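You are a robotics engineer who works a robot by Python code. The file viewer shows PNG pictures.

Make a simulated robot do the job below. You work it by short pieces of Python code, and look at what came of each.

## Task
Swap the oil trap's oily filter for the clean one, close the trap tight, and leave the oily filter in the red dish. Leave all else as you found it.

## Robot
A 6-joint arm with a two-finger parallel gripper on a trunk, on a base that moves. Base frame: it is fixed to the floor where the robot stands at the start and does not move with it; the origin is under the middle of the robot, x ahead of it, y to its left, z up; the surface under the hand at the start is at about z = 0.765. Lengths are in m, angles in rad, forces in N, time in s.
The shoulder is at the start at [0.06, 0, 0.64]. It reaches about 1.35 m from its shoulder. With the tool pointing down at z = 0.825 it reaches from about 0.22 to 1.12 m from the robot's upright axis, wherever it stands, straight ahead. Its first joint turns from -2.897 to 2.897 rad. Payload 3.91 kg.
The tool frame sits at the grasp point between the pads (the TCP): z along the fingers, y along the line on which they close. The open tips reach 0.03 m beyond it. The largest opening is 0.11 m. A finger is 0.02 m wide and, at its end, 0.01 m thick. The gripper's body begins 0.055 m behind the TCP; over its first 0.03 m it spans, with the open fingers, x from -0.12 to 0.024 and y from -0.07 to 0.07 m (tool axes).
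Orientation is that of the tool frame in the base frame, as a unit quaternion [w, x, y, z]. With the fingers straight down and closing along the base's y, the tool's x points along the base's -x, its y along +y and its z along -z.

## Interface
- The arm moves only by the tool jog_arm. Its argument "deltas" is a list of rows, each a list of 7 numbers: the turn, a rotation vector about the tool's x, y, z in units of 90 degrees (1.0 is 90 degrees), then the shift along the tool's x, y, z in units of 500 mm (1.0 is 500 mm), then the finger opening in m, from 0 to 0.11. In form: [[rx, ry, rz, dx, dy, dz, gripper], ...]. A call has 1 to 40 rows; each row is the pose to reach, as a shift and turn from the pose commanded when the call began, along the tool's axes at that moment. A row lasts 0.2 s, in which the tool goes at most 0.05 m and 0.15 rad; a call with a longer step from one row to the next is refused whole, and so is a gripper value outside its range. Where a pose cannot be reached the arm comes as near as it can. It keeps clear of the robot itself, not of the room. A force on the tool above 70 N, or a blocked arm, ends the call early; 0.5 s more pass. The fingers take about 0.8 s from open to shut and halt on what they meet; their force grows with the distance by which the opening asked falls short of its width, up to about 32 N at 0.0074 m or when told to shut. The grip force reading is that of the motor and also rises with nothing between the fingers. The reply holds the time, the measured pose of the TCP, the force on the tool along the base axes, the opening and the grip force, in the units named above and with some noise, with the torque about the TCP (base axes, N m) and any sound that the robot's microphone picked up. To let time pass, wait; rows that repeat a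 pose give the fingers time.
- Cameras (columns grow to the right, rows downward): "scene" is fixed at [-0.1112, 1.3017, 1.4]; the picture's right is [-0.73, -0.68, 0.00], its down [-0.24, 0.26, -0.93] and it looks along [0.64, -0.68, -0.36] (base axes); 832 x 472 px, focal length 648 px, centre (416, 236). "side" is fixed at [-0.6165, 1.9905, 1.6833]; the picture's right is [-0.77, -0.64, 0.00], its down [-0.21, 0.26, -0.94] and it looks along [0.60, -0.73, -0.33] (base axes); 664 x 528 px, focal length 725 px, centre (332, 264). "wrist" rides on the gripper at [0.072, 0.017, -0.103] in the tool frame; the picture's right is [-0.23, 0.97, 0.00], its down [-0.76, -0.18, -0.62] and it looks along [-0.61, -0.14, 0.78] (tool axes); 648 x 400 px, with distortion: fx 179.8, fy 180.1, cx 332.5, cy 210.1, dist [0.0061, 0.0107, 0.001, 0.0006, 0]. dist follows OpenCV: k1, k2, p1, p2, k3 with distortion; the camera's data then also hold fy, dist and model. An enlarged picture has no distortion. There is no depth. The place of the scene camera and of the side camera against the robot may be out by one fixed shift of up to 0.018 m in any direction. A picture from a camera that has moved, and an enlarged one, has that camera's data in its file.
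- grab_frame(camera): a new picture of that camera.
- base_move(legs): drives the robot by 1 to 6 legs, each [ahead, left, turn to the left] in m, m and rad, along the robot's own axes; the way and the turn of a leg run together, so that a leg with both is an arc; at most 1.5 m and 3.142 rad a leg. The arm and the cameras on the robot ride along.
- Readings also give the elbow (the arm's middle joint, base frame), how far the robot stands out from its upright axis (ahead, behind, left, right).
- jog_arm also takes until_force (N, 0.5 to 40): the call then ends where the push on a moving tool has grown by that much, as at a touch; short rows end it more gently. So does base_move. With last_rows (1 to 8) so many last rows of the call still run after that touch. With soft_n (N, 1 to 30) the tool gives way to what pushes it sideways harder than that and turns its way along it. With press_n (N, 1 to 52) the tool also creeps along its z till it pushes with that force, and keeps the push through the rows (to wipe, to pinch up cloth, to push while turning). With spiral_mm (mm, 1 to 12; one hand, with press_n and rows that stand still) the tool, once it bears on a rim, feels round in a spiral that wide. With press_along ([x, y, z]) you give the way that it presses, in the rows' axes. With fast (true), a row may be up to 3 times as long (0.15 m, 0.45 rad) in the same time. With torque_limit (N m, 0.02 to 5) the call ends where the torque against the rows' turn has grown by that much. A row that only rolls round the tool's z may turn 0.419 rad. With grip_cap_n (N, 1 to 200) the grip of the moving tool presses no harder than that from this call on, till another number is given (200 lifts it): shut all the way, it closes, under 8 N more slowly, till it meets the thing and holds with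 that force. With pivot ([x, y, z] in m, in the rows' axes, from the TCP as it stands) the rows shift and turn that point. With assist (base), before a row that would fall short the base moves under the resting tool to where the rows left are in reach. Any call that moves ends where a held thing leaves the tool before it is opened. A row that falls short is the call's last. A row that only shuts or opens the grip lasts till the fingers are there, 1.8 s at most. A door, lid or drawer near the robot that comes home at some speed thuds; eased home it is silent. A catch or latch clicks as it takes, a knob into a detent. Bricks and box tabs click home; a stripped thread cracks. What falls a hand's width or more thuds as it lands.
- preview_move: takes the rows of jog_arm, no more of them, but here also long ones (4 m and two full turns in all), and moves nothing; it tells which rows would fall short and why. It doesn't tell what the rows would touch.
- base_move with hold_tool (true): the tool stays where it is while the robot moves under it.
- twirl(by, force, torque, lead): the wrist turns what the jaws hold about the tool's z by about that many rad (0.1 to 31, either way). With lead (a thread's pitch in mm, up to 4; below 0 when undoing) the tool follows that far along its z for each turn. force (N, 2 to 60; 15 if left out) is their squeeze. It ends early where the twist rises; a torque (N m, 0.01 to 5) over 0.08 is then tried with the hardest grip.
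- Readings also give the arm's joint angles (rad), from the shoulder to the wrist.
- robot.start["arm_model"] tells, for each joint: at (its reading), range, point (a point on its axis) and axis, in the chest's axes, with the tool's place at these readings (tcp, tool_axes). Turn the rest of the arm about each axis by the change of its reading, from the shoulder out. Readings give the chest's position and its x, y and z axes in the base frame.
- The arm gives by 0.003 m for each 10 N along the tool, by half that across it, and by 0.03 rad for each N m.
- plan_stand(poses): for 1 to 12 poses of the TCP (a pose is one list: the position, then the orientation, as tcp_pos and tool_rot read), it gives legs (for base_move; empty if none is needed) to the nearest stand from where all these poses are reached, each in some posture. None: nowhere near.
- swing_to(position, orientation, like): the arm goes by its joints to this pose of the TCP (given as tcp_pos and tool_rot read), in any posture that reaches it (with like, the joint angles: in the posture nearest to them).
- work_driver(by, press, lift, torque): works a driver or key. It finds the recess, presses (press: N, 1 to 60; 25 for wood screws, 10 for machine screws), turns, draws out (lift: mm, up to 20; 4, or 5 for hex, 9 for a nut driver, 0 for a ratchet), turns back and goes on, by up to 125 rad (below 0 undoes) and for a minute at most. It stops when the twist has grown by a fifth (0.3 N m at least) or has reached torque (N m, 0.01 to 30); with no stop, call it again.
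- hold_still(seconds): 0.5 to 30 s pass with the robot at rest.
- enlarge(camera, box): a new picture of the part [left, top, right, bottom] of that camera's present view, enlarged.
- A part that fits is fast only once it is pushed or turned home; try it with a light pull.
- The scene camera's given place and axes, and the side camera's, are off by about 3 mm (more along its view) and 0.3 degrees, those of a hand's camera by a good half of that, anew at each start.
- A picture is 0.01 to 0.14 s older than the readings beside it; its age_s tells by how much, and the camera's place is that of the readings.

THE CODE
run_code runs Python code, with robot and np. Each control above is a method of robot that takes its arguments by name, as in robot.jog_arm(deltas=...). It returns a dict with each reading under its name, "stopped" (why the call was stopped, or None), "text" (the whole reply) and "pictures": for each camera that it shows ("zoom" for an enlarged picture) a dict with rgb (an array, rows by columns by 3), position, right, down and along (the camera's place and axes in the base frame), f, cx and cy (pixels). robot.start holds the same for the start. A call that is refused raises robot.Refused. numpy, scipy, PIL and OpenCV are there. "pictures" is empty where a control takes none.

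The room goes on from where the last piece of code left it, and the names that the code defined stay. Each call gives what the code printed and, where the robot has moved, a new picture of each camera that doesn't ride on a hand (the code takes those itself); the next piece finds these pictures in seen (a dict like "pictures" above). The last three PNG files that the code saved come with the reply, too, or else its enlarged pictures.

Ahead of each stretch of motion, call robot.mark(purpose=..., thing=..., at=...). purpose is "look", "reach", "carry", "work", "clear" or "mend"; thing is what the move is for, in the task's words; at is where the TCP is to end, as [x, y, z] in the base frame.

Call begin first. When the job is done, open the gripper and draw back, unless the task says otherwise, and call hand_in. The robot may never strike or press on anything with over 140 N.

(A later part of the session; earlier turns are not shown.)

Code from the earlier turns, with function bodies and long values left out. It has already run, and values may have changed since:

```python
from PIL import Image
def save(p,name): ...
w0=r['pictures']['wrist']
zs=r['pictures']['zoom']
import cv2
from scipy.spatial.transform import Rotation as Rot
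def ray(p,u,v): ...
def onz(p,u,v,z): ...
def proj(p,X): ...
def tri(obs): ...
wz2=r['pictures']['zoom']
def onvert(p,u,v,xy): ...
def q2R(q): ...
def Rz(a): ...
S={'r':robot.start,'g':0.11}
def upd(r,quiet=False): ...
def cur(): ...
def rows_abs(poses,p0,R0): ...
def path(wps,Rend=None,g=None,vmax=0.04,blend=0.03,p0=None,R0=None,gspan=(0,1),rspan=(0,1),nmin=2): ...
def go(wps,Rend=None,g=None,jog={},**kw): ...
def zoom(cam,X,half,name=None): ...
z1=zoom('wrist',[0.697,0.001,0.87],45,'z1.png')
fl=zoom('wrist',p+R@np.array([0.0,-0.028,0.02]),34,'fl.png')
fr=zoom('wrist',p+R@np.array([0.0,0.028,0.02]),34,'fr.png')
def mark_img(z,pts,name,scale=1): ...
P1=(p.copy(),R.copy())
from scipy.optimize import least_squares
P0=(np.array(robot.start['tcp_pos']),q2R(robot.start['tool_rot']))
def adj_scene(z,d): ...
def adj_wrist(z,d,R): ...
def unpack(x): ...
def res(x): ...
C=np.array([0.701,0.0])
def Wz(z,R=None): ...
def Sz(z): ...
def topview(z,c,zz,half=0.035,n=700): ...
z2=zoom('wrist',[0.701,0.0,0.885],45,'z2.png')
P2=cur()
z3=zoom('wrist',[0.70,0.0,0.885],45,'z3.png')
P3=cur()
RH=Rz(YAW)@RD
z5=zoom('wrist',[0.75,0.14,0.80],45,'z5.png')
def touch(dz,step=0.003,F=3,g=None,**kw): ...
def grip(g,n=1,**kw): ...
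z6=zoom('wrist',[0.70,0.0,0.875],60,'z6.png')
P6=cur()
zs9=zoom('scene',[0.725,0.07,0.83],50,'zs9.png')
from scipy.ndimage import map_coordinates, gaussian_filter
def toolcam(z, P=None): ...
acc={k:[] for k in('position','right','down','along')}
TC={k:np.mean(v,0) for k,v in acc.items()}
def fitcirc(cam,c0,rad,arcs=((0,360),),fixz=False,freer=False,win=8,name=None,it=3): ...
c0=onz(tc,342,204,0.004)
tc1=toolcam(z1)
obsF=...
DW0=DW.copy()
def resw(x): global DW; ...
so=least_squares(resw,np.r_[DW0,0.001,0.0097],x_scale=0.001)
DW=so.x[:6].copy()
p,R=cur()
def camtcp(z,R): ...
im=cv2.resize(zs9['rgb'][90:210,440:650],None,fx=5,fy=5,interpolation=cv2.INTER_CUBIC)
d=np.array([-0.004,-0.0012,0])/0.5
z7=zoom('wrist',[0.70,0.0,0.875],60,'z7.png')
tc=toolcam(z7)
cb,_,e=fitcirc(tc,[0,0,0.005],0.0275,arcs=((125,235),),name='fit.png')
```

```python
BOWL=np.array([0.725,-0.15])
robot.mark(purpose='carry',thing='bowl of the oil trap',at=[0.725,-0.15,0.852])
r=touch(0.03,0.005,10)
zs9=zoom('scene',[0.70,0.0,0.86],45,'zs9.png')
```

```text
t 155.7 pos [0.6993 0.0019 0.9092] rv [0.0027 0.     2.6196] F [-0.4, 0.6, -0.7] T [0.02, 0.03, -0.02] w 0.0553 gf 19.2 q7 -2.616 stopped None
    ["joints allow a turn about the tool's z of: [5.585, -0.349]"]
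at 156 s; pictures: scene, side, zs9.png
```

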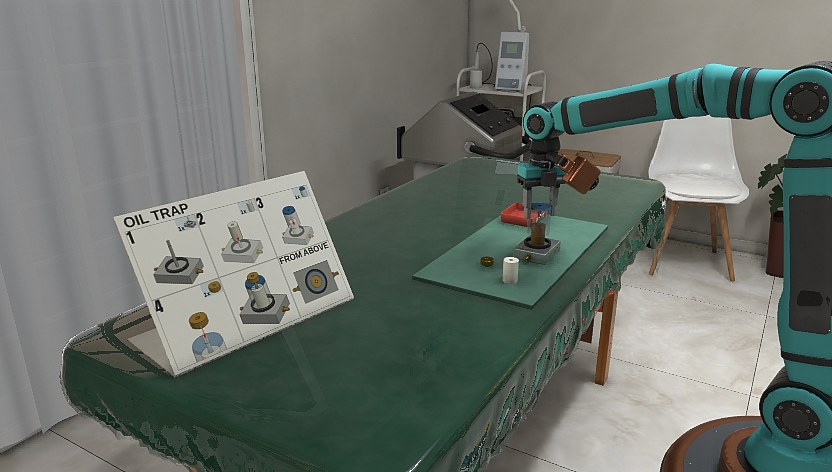

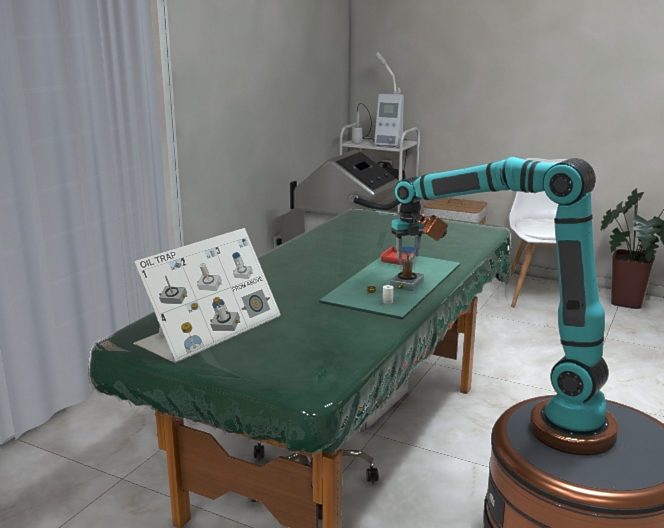

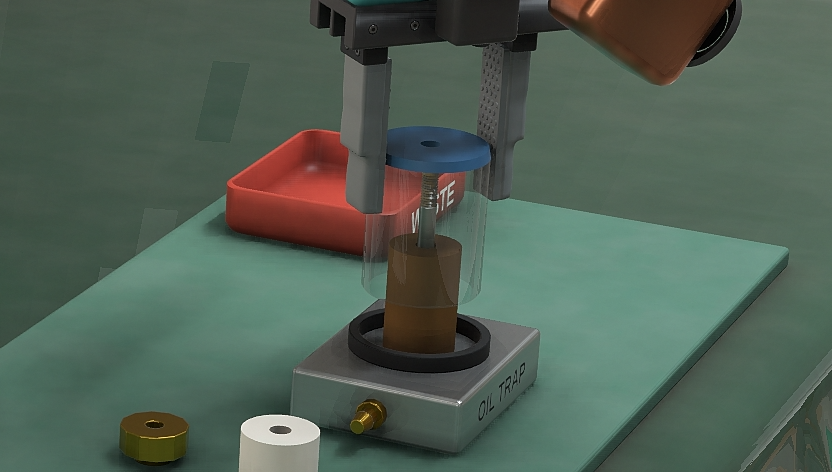

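```python
p,R=cur()
go([[p[0],p[1],1.01],[BOWL[0],BOWL[1],1.0],[BOWL[0],BOWL[1],0.862]],RH,vmax=0.028,blend=[0.025,0.04])
r=touch(-0.016,0.002,2.5)
PB=cur()
zs9=zoom('scene',[0.72,-0.08,0.83],45,'zs9.png')
z8=zoom('wrist',[0.725,-0.15,0.845],60,'z8.png')
```

```text
t 159.7 pos [ 0.7244 -0.15    0.8608] rv [0.0027 0.     2.6196] F [0.5, -0.3, -0.6] T [-0.02, 0.04, -0.01] w 0.0553 gf 19.0 q7 -2.843 stopped None
    ["joints allow a turn about the tool's z of: [5.76, -0.175]"]
t 161.7 pos [ 0.7243 -0.151   0.8514] rv [0.0027 0.0027 2.6196] F [-0.6, -1.2, 1.2] T [-0.02, 0.02, -0.02] w 0.0553 gf 18.5 q7 -2.843 stopped stopped in row 8: the force on the tool changed by as much as was asked; the commanded pose now lies on the row's line, as far along as the tool got
    ["joints allow a turn about the tool's z of: [5.76, -0.175]", "stopped in row 8: the force on the tool changed by as much as was asked; the commanded pose now lies on the row's line, as far along as the tool got"]
at 162 s; pictures: scene, side, zs9.png, z8.png
```

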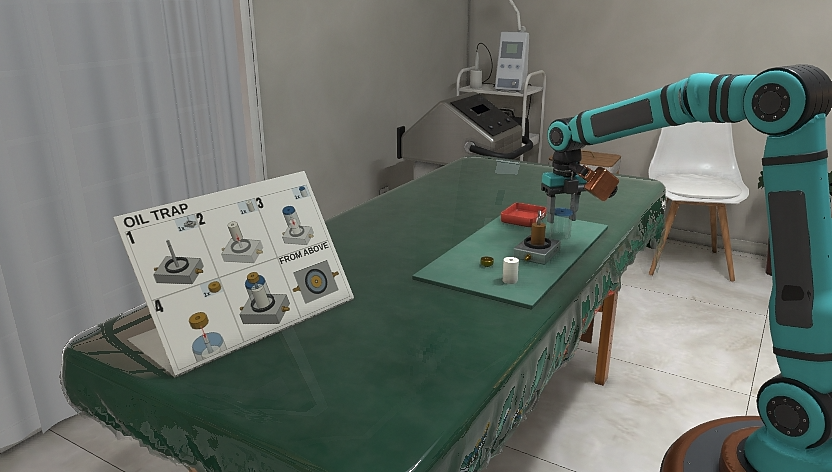

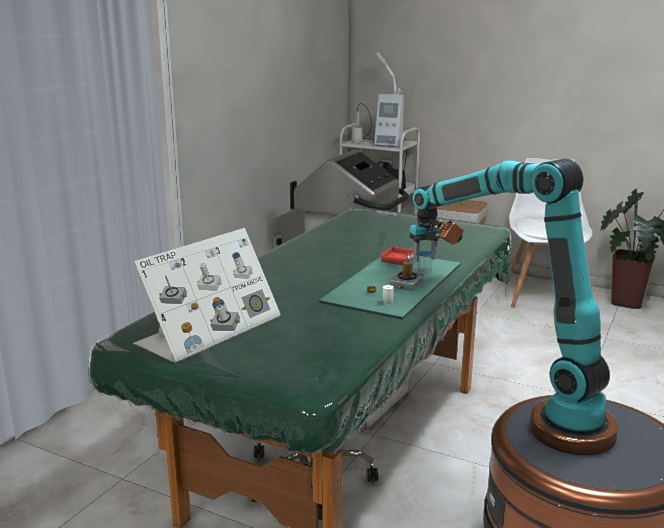

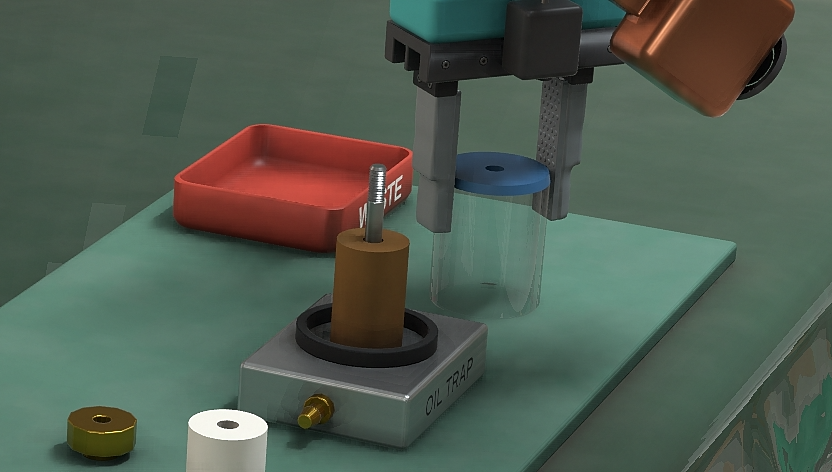

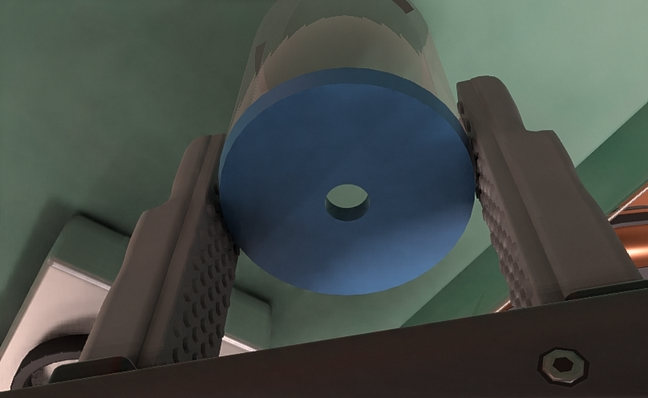

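```python
robot.mark(purpose='clear',thing='bowl of the oil trap',at=[0.725,-0.15,0.90])
grip(0.07)
CR=np.array([0.699,0.001])
robot.mark(purpose='reach',thing='oily filter',at=[0.699,0.001,0.858])
p,R=cur()
go([[p[0],p[1],0.96],[CR[0],CR[1],0.96],[CR[0],CR[1],0.858]],RH,0.054,vmax=0.035,blend=[0.04,0.03],gspan=(0.3,0.6))
z9=zoom('wrist',[0.70,0.0,0.86],60,'z9.png'); P9=cur()
tc=toolcam(z9); print(fitcirc(tc,[0,0,0.001],0.017,arcs=((90,160),(200,270)),win=20,name='fit.png'))
zs9=zoom('scene',[0.70,0.0,0.85],39,'zs9.png')
```

```text
t 162.2 pos [ 0.7258 -0.1507  0.8498] rv [-0.0027 -0.0081  2.6215] F [-0.6, -0.4, -0.1] T [0.0, -0.05, 0.02] w 0.0703 gf 0.1 q7 -2.848 stopped None
    ['mean force: [-0.18, 0.32, 0.49]', "joints allow a turn about the tool's z of: [5.76, -0.175]"]
t 165.3 pos [0.6963 0.0014 0.8591] rv [-0.0054  0.      2.6177] F [0.6, 1.1, -0.3] T [-0.01, 0.02, 0.0] w 0.0537 gf 0.1 q7 -2.615 stopped None
    ["joints allow a turn about the tool's z of: [5.585, -0.349]"]
(array([ 0.003 , -0.0003,  0.0032]), 0.017, 0.04438468982089286)
at 165 s; pictures: scene, side, z9.png, fit.png, zs9.png
```

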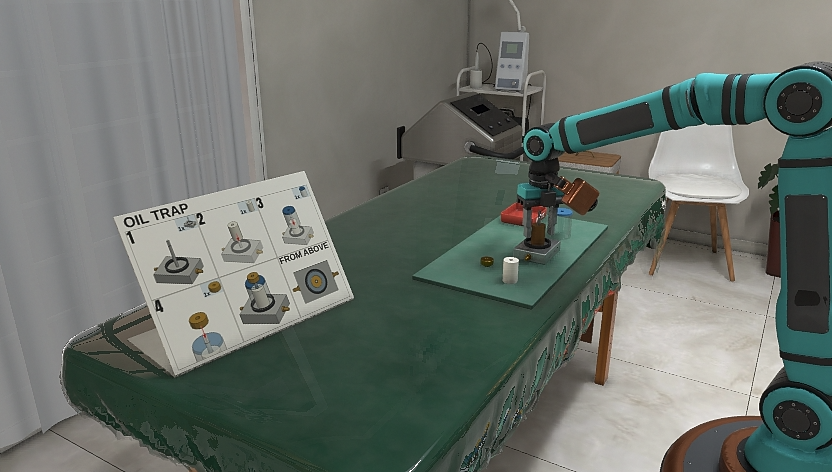

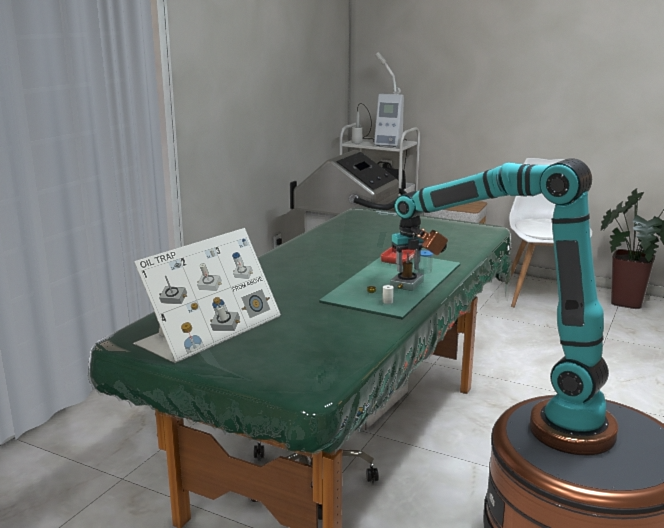

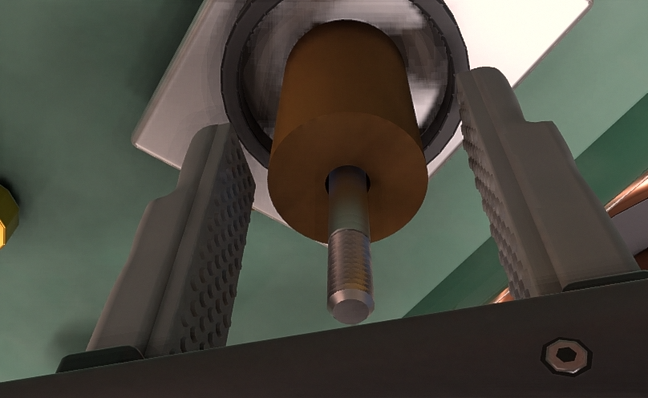

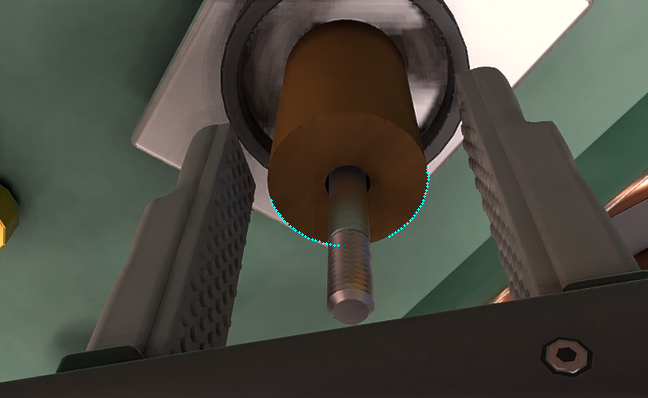

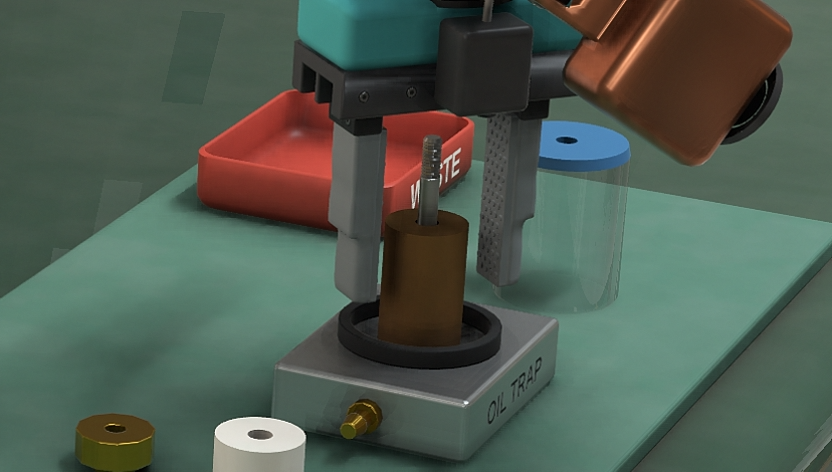

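```python
d=np.array([0.003,-0.0002,0])/0.5
r=upd(robot.jog_arm(deltas=[[0,0,0,*(d*0.6),0.048],[0,0,0,*d,0.042],[0,0,0,*d,0.0305],[0,0,0,*d,0.0305]])); S['g']=0.0305
z10=zoom('wrist',[0.70,0.0,0.86],60,'z10.png'); P10=cur()
tc=toolcam(z10); print(fitcirc(tc,[0,0,0.003],0.017,arcs=((120,160),(200,240)),win=10))
print('stud top',[onz(tc,343,300,z) for z in(-0.033,)])
pts=[onz(Sz(zs),*uv,0.802) for uv in [(211,70),(292,13),(451,42)]]; print(pts,(pts[0]+pts[2])/2)
zq=zoom('scene',[0.88,-0.2,0.79],39); 
DISH=np.array([0.879,-0.2])
mark_img(zq,proj(Sz(zq),[[*DISH,0.779],[*DISH,0.802]]),'dish.png')
```

```text
t 166.2 pos [0.6999 0.0006 0.8598] rv [-0.0027  0.      2.6177] F [-0.6, 1.1, 0.1] T [0.01, -0.03, -0.04] w 0.0334 gf 12.8 q7 -2.616 stopped None
    ['mean force: [0.02, 0.24, -0.01]', "joints allow a turn about the tool's z of: [5.585, -0.349]"]
(array([ 0.0011, -0.0002,  0.0032]), 0.017, 0.030393484739061477)
stud top [array([ 0.0047,  0.0008, -0.033 ])]
[array([ 0.9152, -0.139 ,  0.802 ]), array([ 0.9414, -0.2527,  0.802 ]), array([ 0.8461, -0.2702,  0.802 ])] [ 0.8806 -0.2046  0.802 ]
at 166 s; pictures: scene, side, z10.png, dish.png
```

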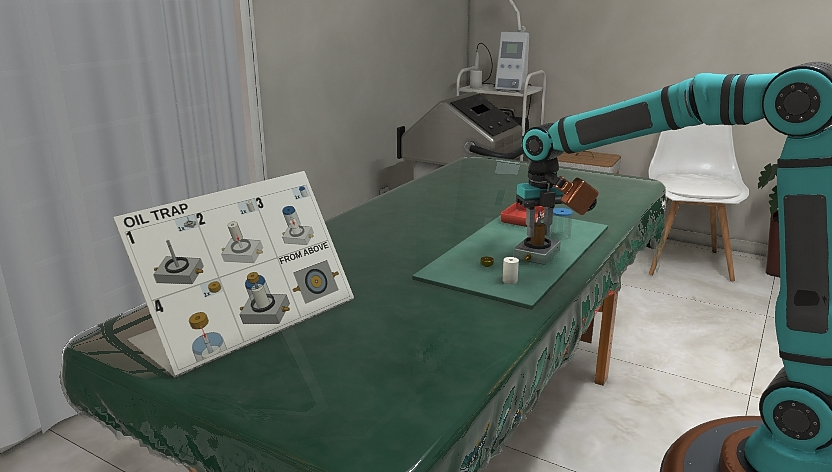

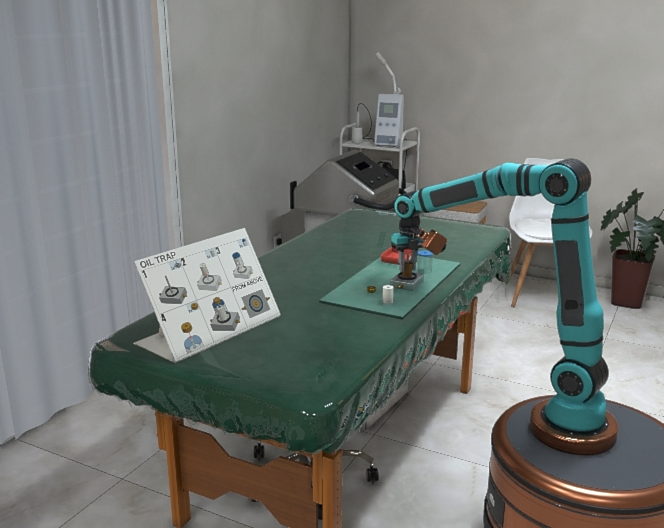

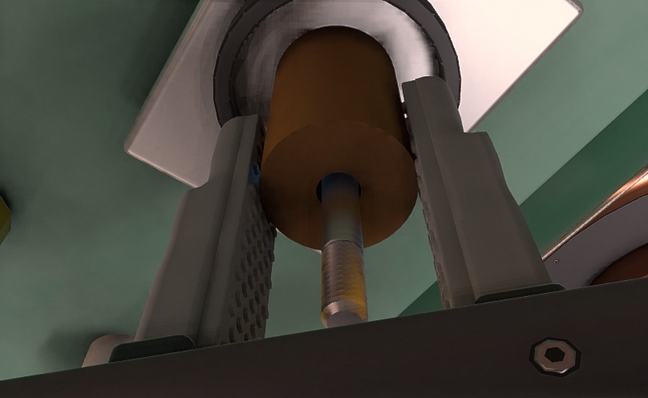

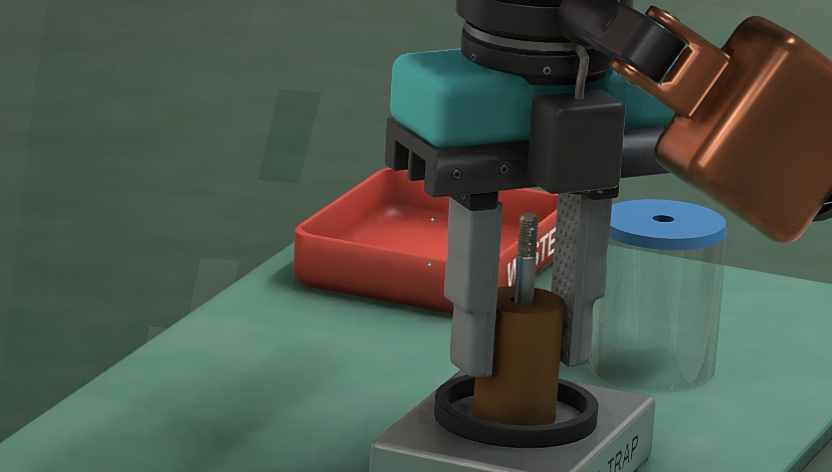

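```python
robot.mark(purpose='carry',thing='oily filter',at=[0.879,-0.2,0.835])
r=touch(0.097,0.005,8)
if not r['stopped']:
    p,R=cur()
    go([[p[0],p[1],0.99],[DISH[0],DISH[1],0.97],[DISH[0],DISH[1],0.846]],RH,vmax=0.032,blend=[0.022,0.05])
    r=touch(-0.018,0.002,2.5)
zq=zoom('scene',[0.85,-0.18,0.82],39,'dish.png')
z11=zoom('wrist',[*DISH,0.82],80,'z11.png')
```

```text
t 169.2 pos [0.6997 0.0011 0.9089] rv [0.0163 0.0081 2.6176] F [-5.0, 0.3, 2.4] T [-0.02, 0.12, -0.04] w 0.0334 gf 12.5 q7 -2.615 stopped stopped in row 12: the force on the tool changed by as much as was asked; the commanded pose now lies on the row's line, as far along as the tool got
    ["joints allow a turn about the tool's z of: [5.585, -0.349]", "stopped in row 12: the force on the tool changed by as much as was asked; the commanded pose now lies on the row's line, as far along as the tool got"]
Traceback (most recent call last):
  File "code27", line 8, in <module>
    z11=zoom('wrist',[*DISH,0.82],80,'z11.png')
  File "code6", line 52, in zoom
    z=robot.enlarge(camera=cam,box=[int(max(0,u-hw)),int(max(0,v-half)),int(min(W,u+hw)),int(min(H,v+half))])['pictures']['zoom']
      ~~~~~~~~~~~~~^^^^^^^^^^^^^^^^^^^^^^^^^^^^^^^^^^^^^^^^^^^^^^^^^^^^^^^^^^^^^^^^^^^^^^^^^^^^^^^^^^^^^^^^^^
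Refused: 12115 is not a number from 0 to 648
at 169 s; pictures: scene, side, dish.png
```

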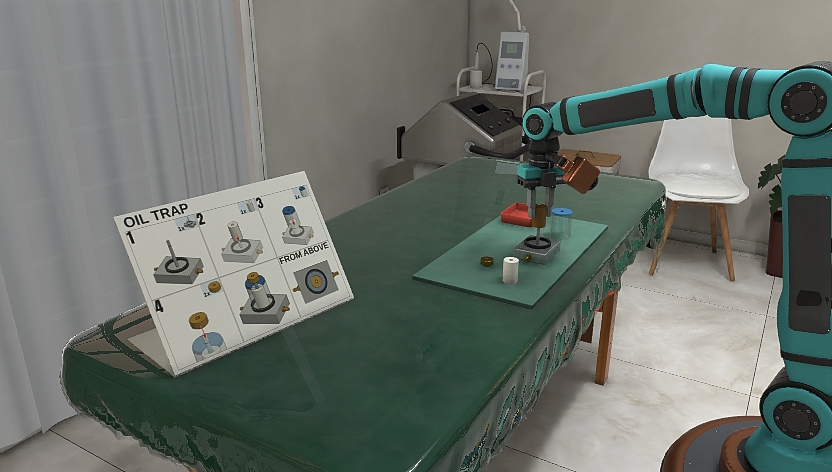

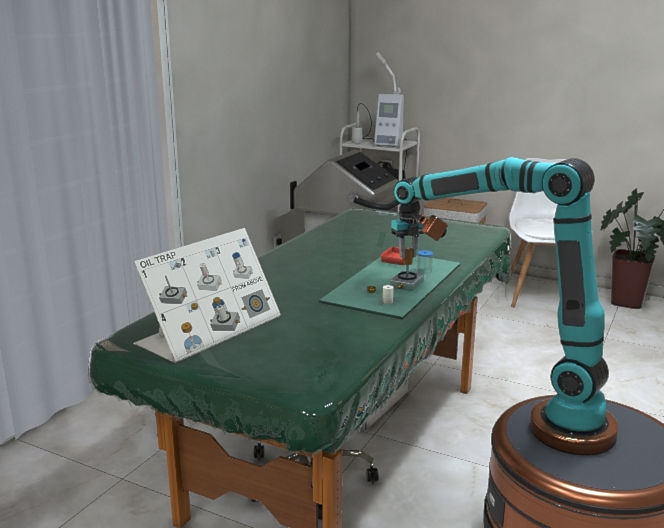

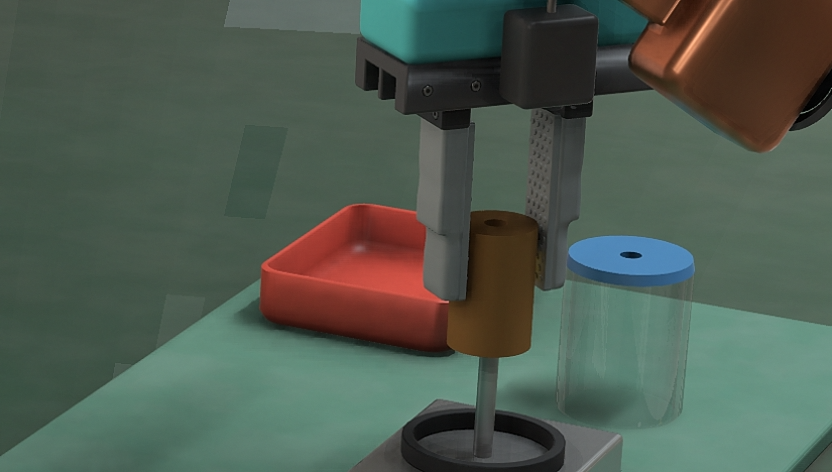

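```python
p,R=cur()
poses=[(p+np.array([-0.001*min(1,k/1)-0.0005*k/10,0,0.005*k]),R,S['g']) for k in range(1,11)]
r=upd(robot.jog_arm(deltas=rows_abs(poses,p,R),until_force=12))
zq=zoom('scene',[0.70,0.0,0.90],39,'dish.png')
```

```text
t 171.7 pos [0.6992 0.001  0.9566] rv [0.     0.0054 2.6177] F [-0.1, -0.2, -0.4] T [0.02, 0.0, -0.01] w 0.0334 gf 12.6 q7 -2.615 stopped None
    ["joints allow a turn about the tool's z of: [5.585, -0.349]"]
at 172 s; pictures: scene, side, dish.png
```

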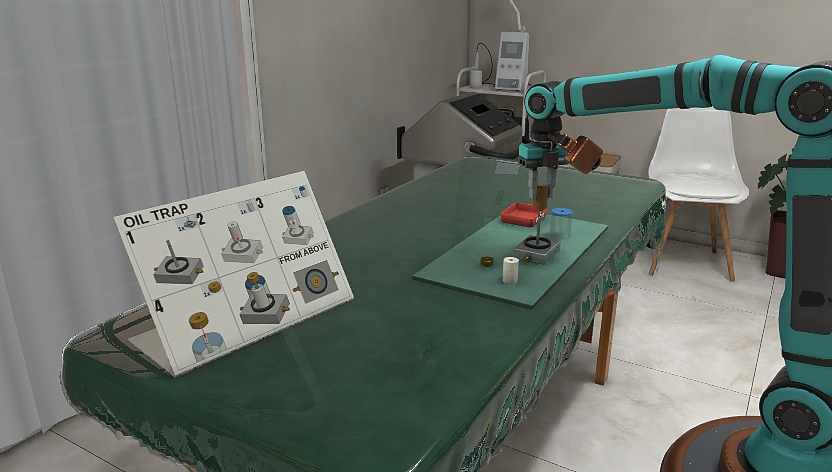

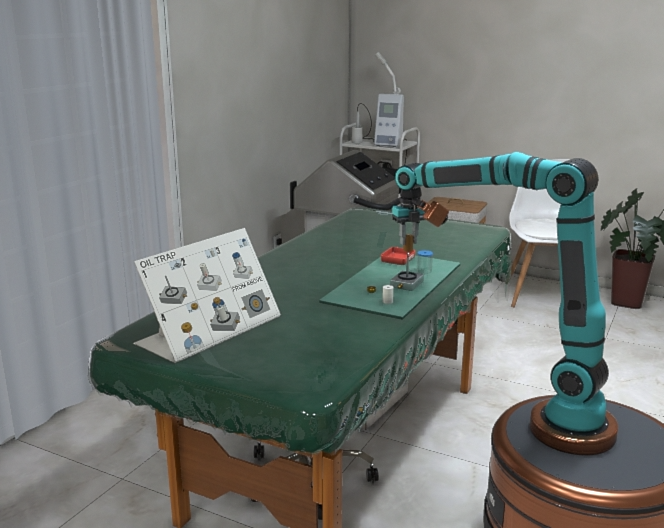

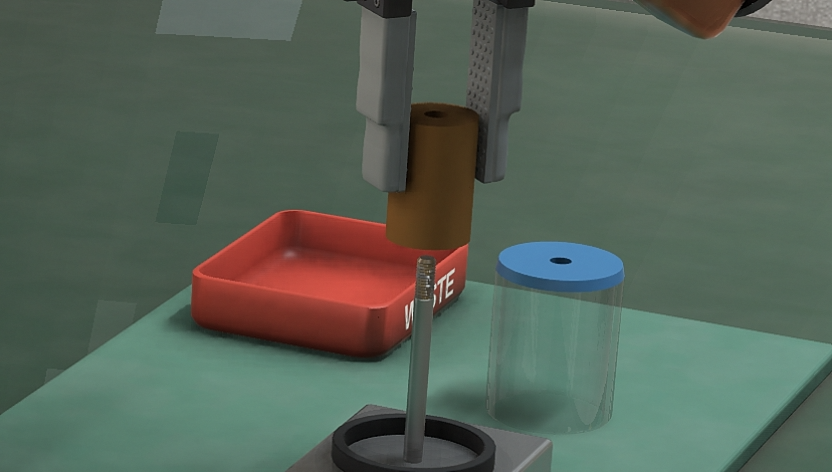

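```python
z12=zoom('wrist',[0.70,0.0,0.88],60,'z12.png'); P12=cur(); zs12=zq
robot.mark(purpose='carry',thing='oily filter',at=[0.879,-0.2,0.835])
p,R=cur()
go([[p[0],p[1],0.98],[DISH[0],DISH[1],0.965],[DISH[0],DISH[1],0.846]],RH,vmax=0.032,blend=[0.015,0.05])
r=touch(-0.018,0.002,2.5)
zq=zoom('scene',[0.85,-0.18,0.82],39,'dish.png')
z11=zoom('wrist',[*DISH,0.82],80,'z11.png')
```

```text
t 176.1 pos [ 0.8789 -0.1994  0.8462] rv [0.     0.0027 2.6177] F [0.1, -0.4, 0.3] T [0.02, 0.03, -0.01] w 0.0334 gf 12.1 q7 -2.855 stopped None
    ["joints allow a turn about the tool's z of: [5.76, 0.0]"]
t 178.2 pos [ 0.8789 -0.1991  0.8349] rv [0.     0.0027 2.6177] F [0.7, -0.6, -0.1] T [0.03, 0.06, -0.03] w 0.0334 gf 12.6 q7 -2.855 stopped stopped in row 8: the force on the tool changed by as much as was asked; the commanded pose now lies on the row's line, as far along as the tool got
    ["joints allow a turn about the tool's z of: [5.76, 0.0]", "stopped in row 8: the force on the tool changed by as much as was asked; the commanded pose now lies on the row's line, as far along as the tool got"]
at 178 s; pictures: scene, side, z12.png, dish.png, z11.png
```

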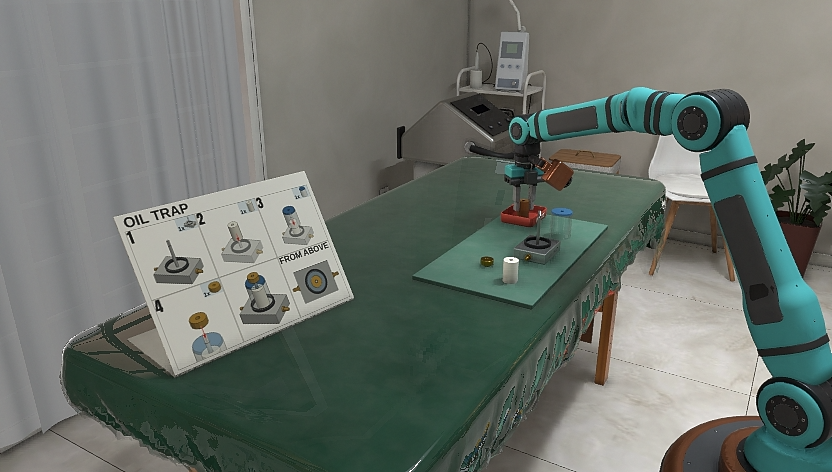

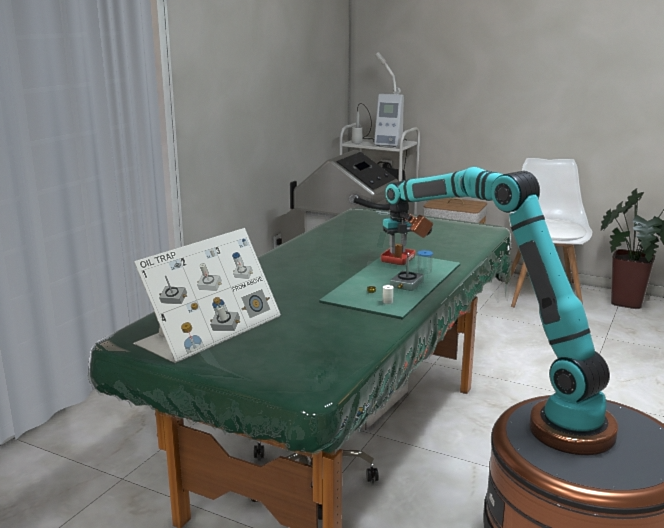

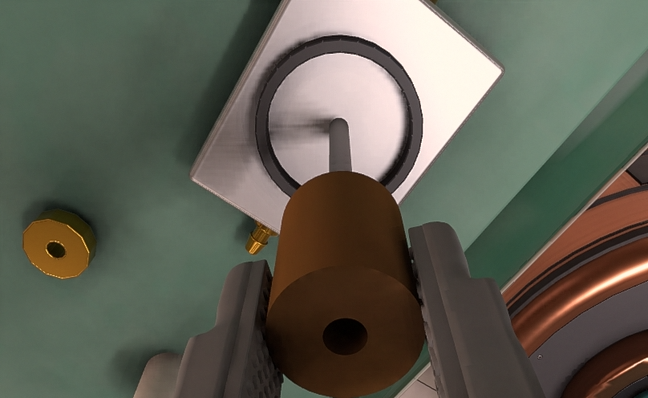

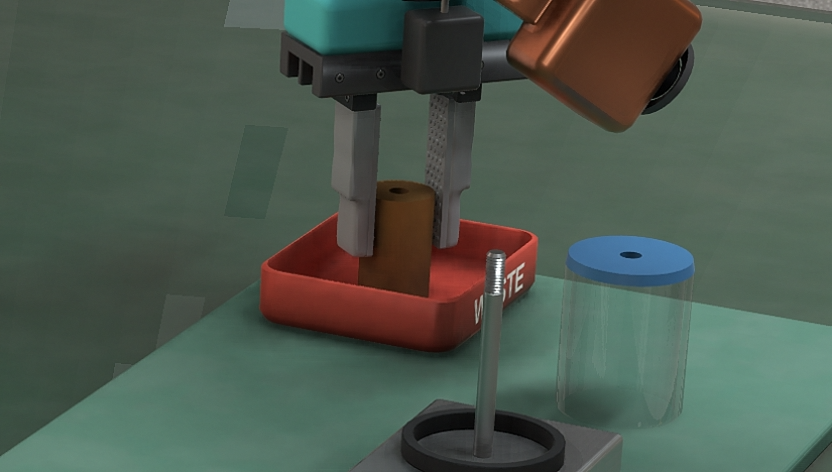

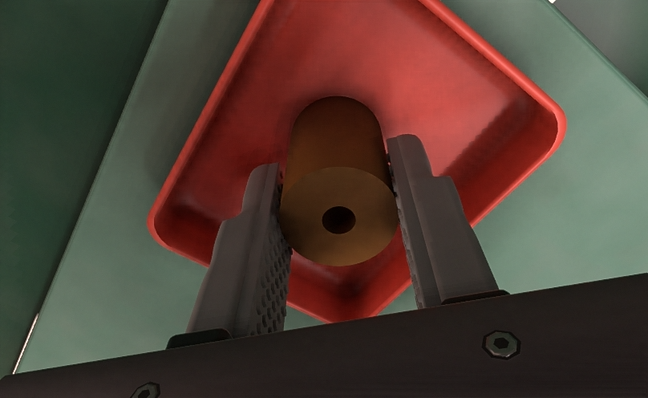

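```python
robot.mark(purpose='clear',thing='oily filter',at=[0.879,-0.2,0.89])
grip(0.052)
CF=np.array([0.657,0.175])
robot.mark(purpose='reach',thing='clean filter',at=[0.657,0.175,0.832])
p,R=cur()
go([[p[0],p[1],0.955],[CF[0],CF[1],0.955],[CF[0],CF[1],0.832]],RH,0.056,vmax=0.04,blend=[0.05,0.05],gspan=(0.3,0.6))
z13=zoom('wrist',[*CF,0.83],60,'z13.png'); P13=cur()
tc=toolcam(z13); cf=fitcirc(tc,[0,0,0.003],0.017,arcs=((100,260),),win=25,name='fit.png'); print(cf)
```

```text
t 178.8 pos [ 0.879  -0.1992  0.8345] rv [0.0027 0.0027 2.6177] F [-1.0, 0.2, 0.0] T [-0.02, 0.0, -0.02] w 0.0523 gf 0.1 q7 -2.855 stopped None
    ['mean force: [-0.22, -0.35, -0.25]', "joints allow a turn about the tool's z of: [5.76, 0.0]"]
t 184.1 pos [0.6547 0.172  0.8318] rv [ 0.     -0.0027  2.624 ] F [-0.6, 0.7, -0.5] T [-0.01, 0.01, 0.0] w 0.0564 gf 0.0 q7 -2.342 stopped None
    ["joints allow a turn about the tool's z of: [5.236, -0.524]"]
(array([ 0.0005, -0.0028,  0.0032]), 0.017, 0.029511334426421745)
at 184 s; pictures: scene, side, z13.png, fit.png
```

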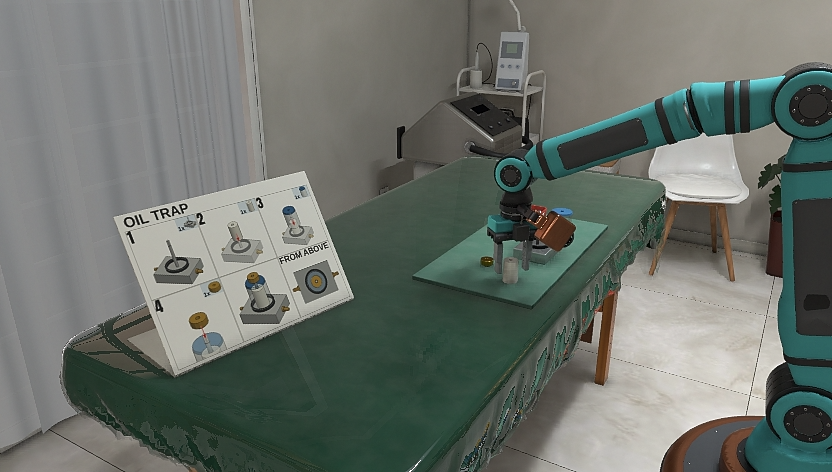

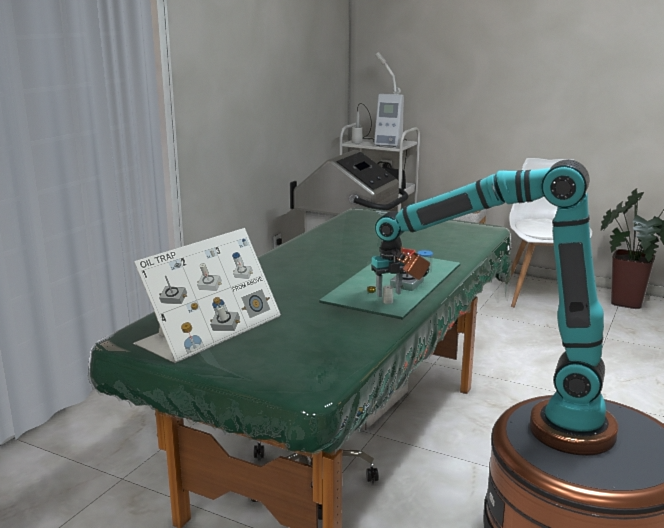

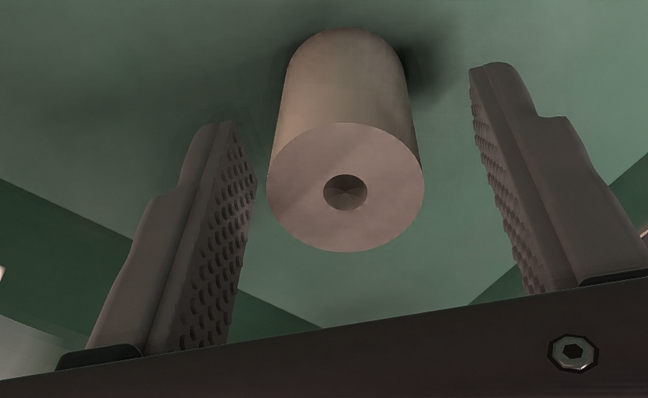

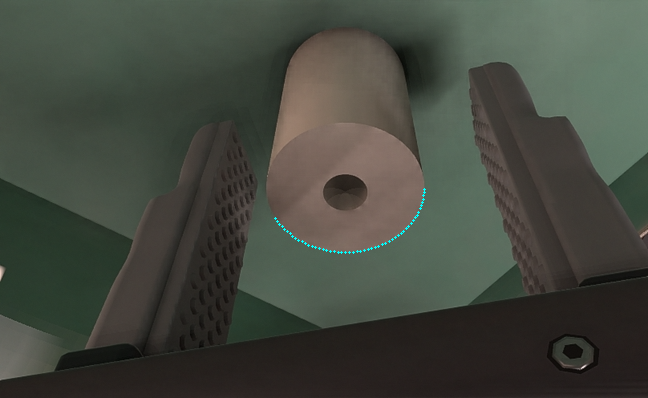

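```python
d=np.array([0.0003,-0.0027,0])/0.5
r=upd(robot.jog_arm(deltas=[[0,0,0,*(d*0.6),0.049],[0,0,0,*d,0.042],[0,0,0,*d,0.030],[0,0,0,*d,0.030]])); S['g']=0.030
if 0.031<r['gripper_width']<0.036:
    robot.mark(purpose='carry',thing='clean filter',at=[0.699,0.001,0.86])
    p,R=cur()
    go([[p[0],p[1],0.985],[0.6995,0.001,0.985],[0.6995,0.001,0.957]],RH,vmax=0.03,blend=[0.05,0.02])
    z14=zoom('wrist',[0.70,0.0,0.88],60,'z14.png'); P14=cur()
    zs14=zoom('scene',[0.70,0.0,0.90],39,'zs14.png')
```

```text
t 185.4 pos [0.6565 0.1755 0.8321] rv [-0.0027 -0.0081  2.624 ] F [0.1, -0.2, 0.0] T [0.03, 0.01, -0.01] w 0.0332 gf 11.9 q7 -2.34 stopped None
    ['mean force: [-0.04, 0.51, 0.71]', "joints allow a turn about the tool's z of: [5.236, -0.524]"]
t 188.6 pos [0.7013 0.0007 0.9595] rv [-0.0027  0.0054  2.624 ] F [-0.3, -0.1, -0.4] T [-0.02, 0.0, 0.0] w 0.0332 gf 13.4 q7 -2.62 stopped None
    ["joints allow a turn about the tool's z of: [5.585, -0.349]"]
at 189 s; pictures: scene, side, z14.png, zs14.png
```

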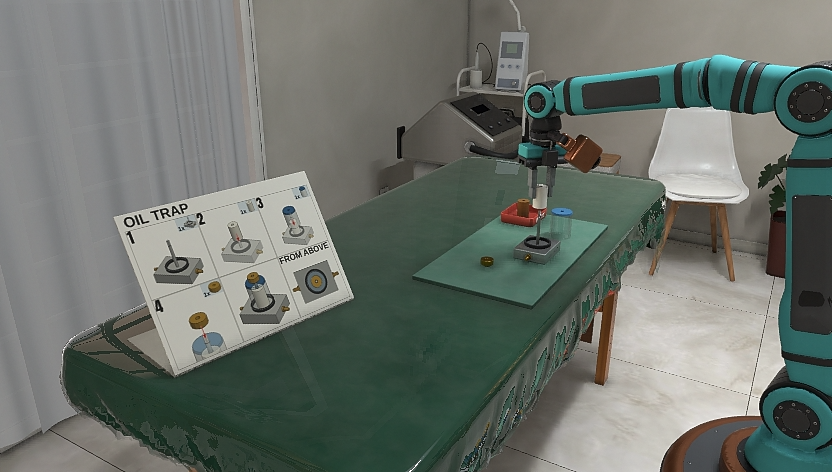

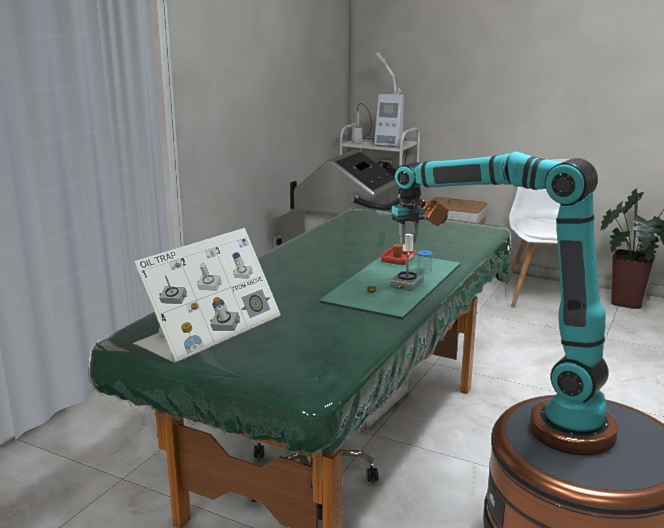

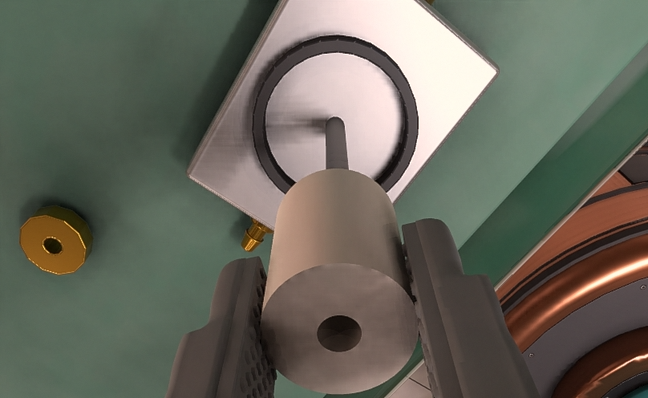

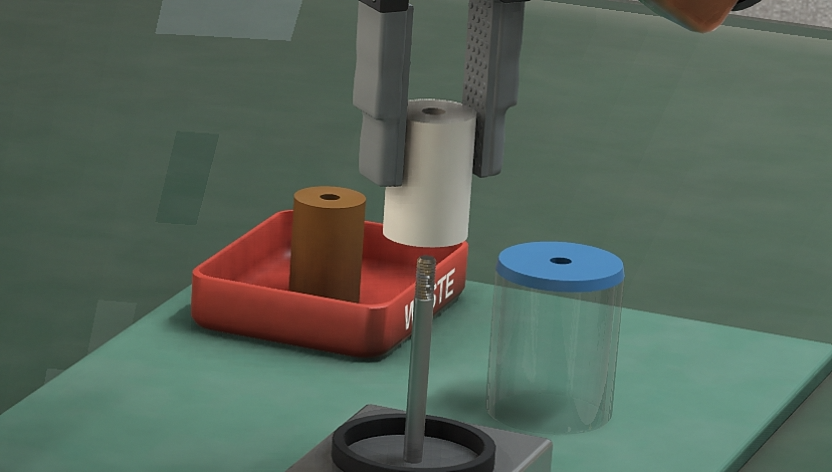

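```python
for n,z in(('oily',z12),('clean',z14)):
    tc=toolcam(z)
    top=fitcirc(tc,[0.001,0,0.003],0.017,arcs=((125,235),),win=8,fixz=True)
    bot=fitcirc(tc,[0.001,0,0.056],0.017,arcs=((-50,50),),win=8,fixz=True)
    ring=fitcirc(tc,[0.0,0,0.145],0.033,arcs=((60,130),(230,300)),win=5,freer=False,name='fit_%s.png'%n)
    print(n,top,bot,ring)
# base corners give depth and place
for n,z,cs in(('oily',z12,[(192,178),(503,70)]),('clean',z14,[(189,176),(498,71)])):
    tc=toolcam(z)
    for zz in (0.150,0.153,0.156):
        a,b=[onz(tc,*c,zz) for c in cs]; print(n,zz,np.linalg.norm(a-b),(a+b)/2)
print(camtcp(z12,RH),camtcp(z14,RH))
```

```text
oily (array([ 0.0012, -0.0001,  0.003 ]), 0.017, 0.016790045782946045) (array([ 0.001 , -0.0003,  0.056 ]), 0.017, 0.05683660593460045) (array([ 0.0022, -0.    ,  0.1413]), 0.033, 0.09519696628159866)
clean (array([0.0012, 0.    , 0.003 ]), 0.017, 0.004334207026845255) (array([ 0.0008, -0.0001,  0.056 ]), 0.017, 0.06314600335727977) (array([0.0007, 0.0008, 0.1431]), 0.033, 0.08618698124661026)
oily 0.15 0.13210895520938287 [0.002  0.0003 0.15  ]
oily 0.153 0.13368161393199374 [0.0012 0.0001 0.153 ]
oily 0.156 0.13525427265460457 [ 0.0003 -0.0001  0.156 ]
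clean 0.15 0.1312694722820186 [0.0007 0.0012 0.15  ]
clean 0.153 0.1328321375855905 [-0.0001  0.001   0.153 ]
clean 0.156 0.13439480288916242 [-0.001   0.0009  0.156 ]
[ 0.6969 -0.0008  0.9574] [ 0.7006 -0.0004  0.959 ]
at 189 s; pictures: fit_oily.png, fit_clean.png
```

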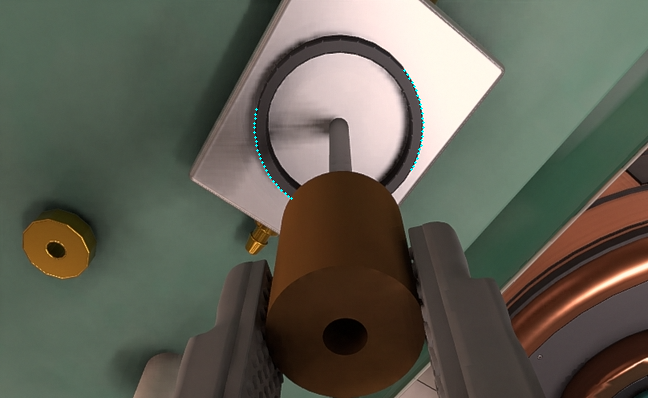

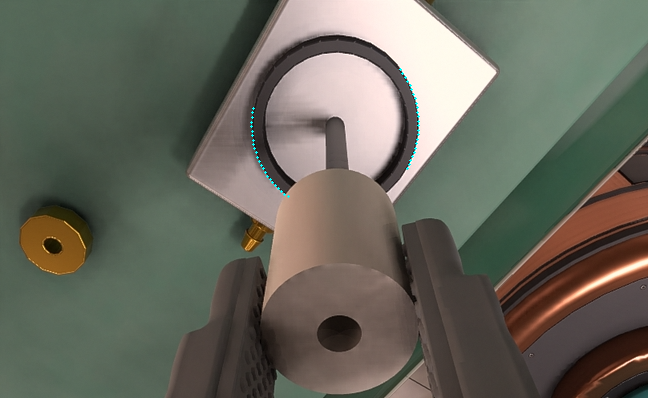

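```python
p,R=cur()
dx=np.array([-0.0015,-0.0001,0])
zs_=[0.002,0.005,0.008,0.011,0.014,0.017]+list(np.arange(0.022,0.093,0.005))+[0.095,0.098,0.100,0.102,0.104,0.106]
poses=[(p+dx-np.array([0,0,z]),R,S['g']) for z in zs_]
r=upd(robot.jog_arm(deltas=rows_abs(poses,p,R),until_force=7))
z15=zoom('wrist',[0.70,0.0,0.86],60,'z15.png')
zs15=zoom('scene',[0.70,0.0,0.86],39,'zs15.png')
```

```text
t 193.5 pos [0.6983 0.0025 0.8733] rv [-0.0027  0.0054  2.624 ] F [2.5, -1.2, -0.9] T [-0.07, 0.02, 0.02] w 0.0332 gf 12.6 q7 -2.62 stopped stopped in row 22: the force on the tool changed by as much as was asked; the commanded pose now lies on the row's line, as far along as the tool got
    ["joints allow a turn about the tool's z of: [5.585, -0.349]", "stopped in row 22: the force on the tool changed by as much as was asked; the commanded pose now lies on the row's line, as far along as the tool got"]
at 194 s; pictures: scene, side, z15.png, zs15.png
```

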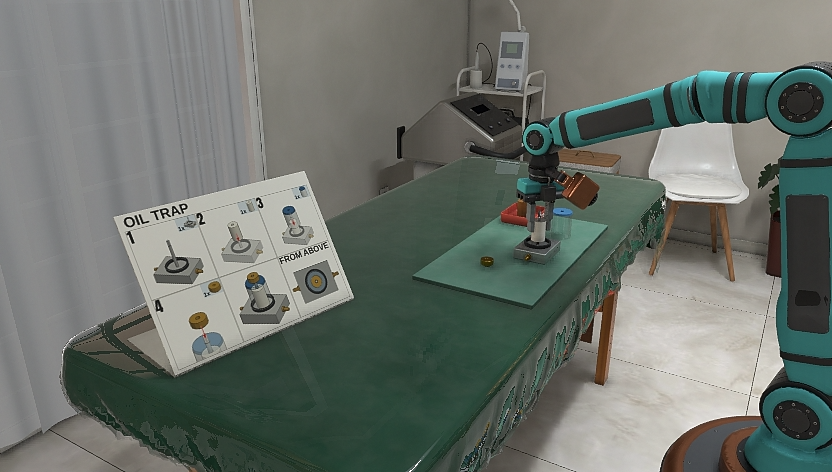

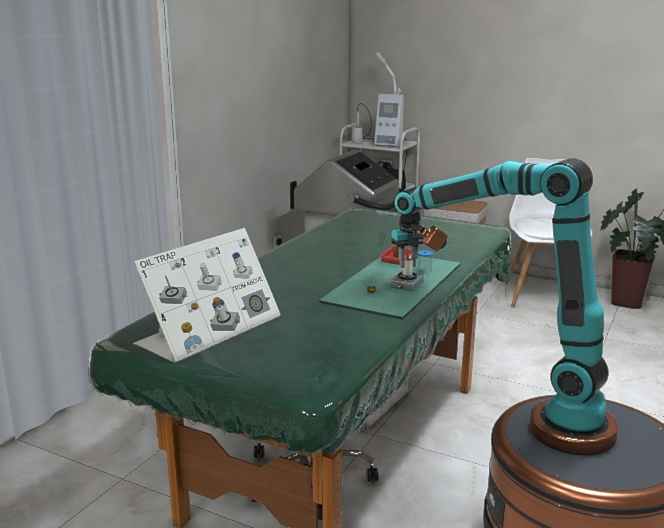

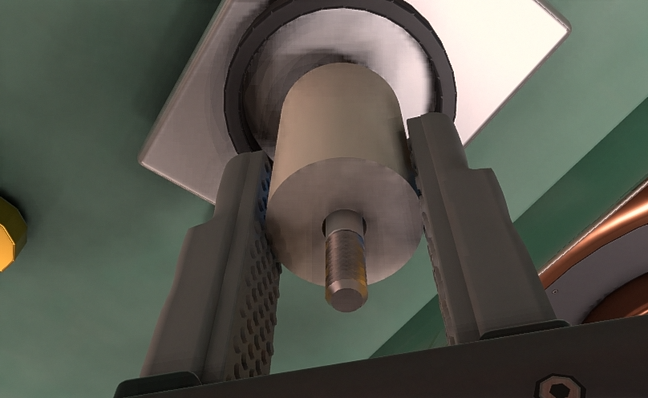

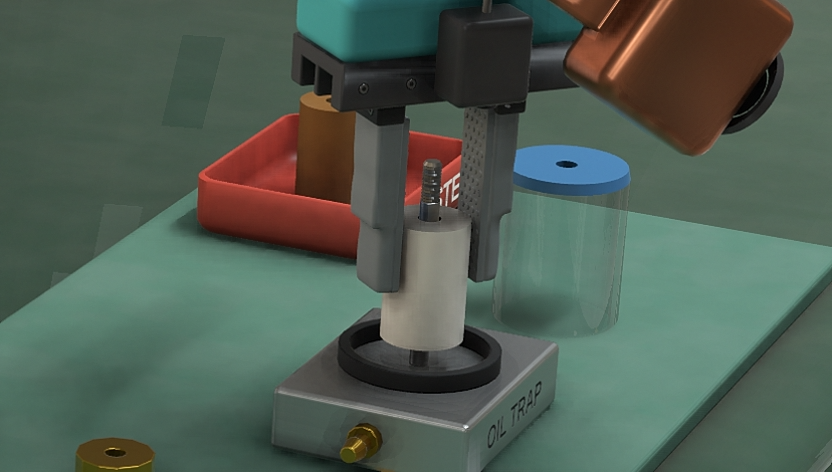

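```python
p,R=cur()
dx=np.array([0.0007,-0.0004,0])
poses=[(p+dx-np.array([0,0,0.002*k]),R,S['g']) for k in range(1,11)]
r=upd(robot.jog_arm(deltas=rows_abs(poses,p,R),until_force=6))
zs15=zoom('scene',[0.70,0.0,0.86],39,'zs15.png')
```

```text
t 196.0 pos [0.6996 0.0011 0.8606] rv [-0.0027  0.0054  2.624 ] F [-0.5, -0.7, 1.6] T [-0.03, -0.04, 0.02] w 0.0332 gf 13.0 q7 -2.618 stopped stopped in row 10: the force on the tool changed by as much as was asked; the commanded pose now lies on the row's line, as far along as the tool got
    ["joints allow a turn about the tool's z of: [5.585, -0.349]", "stopped in row 10: the force on the tool changed by as much as was asked; the commanded pose now lies on the row's line, as far along as the tool got"]
at 196 s; pictures: scene, side, zs15.png
```

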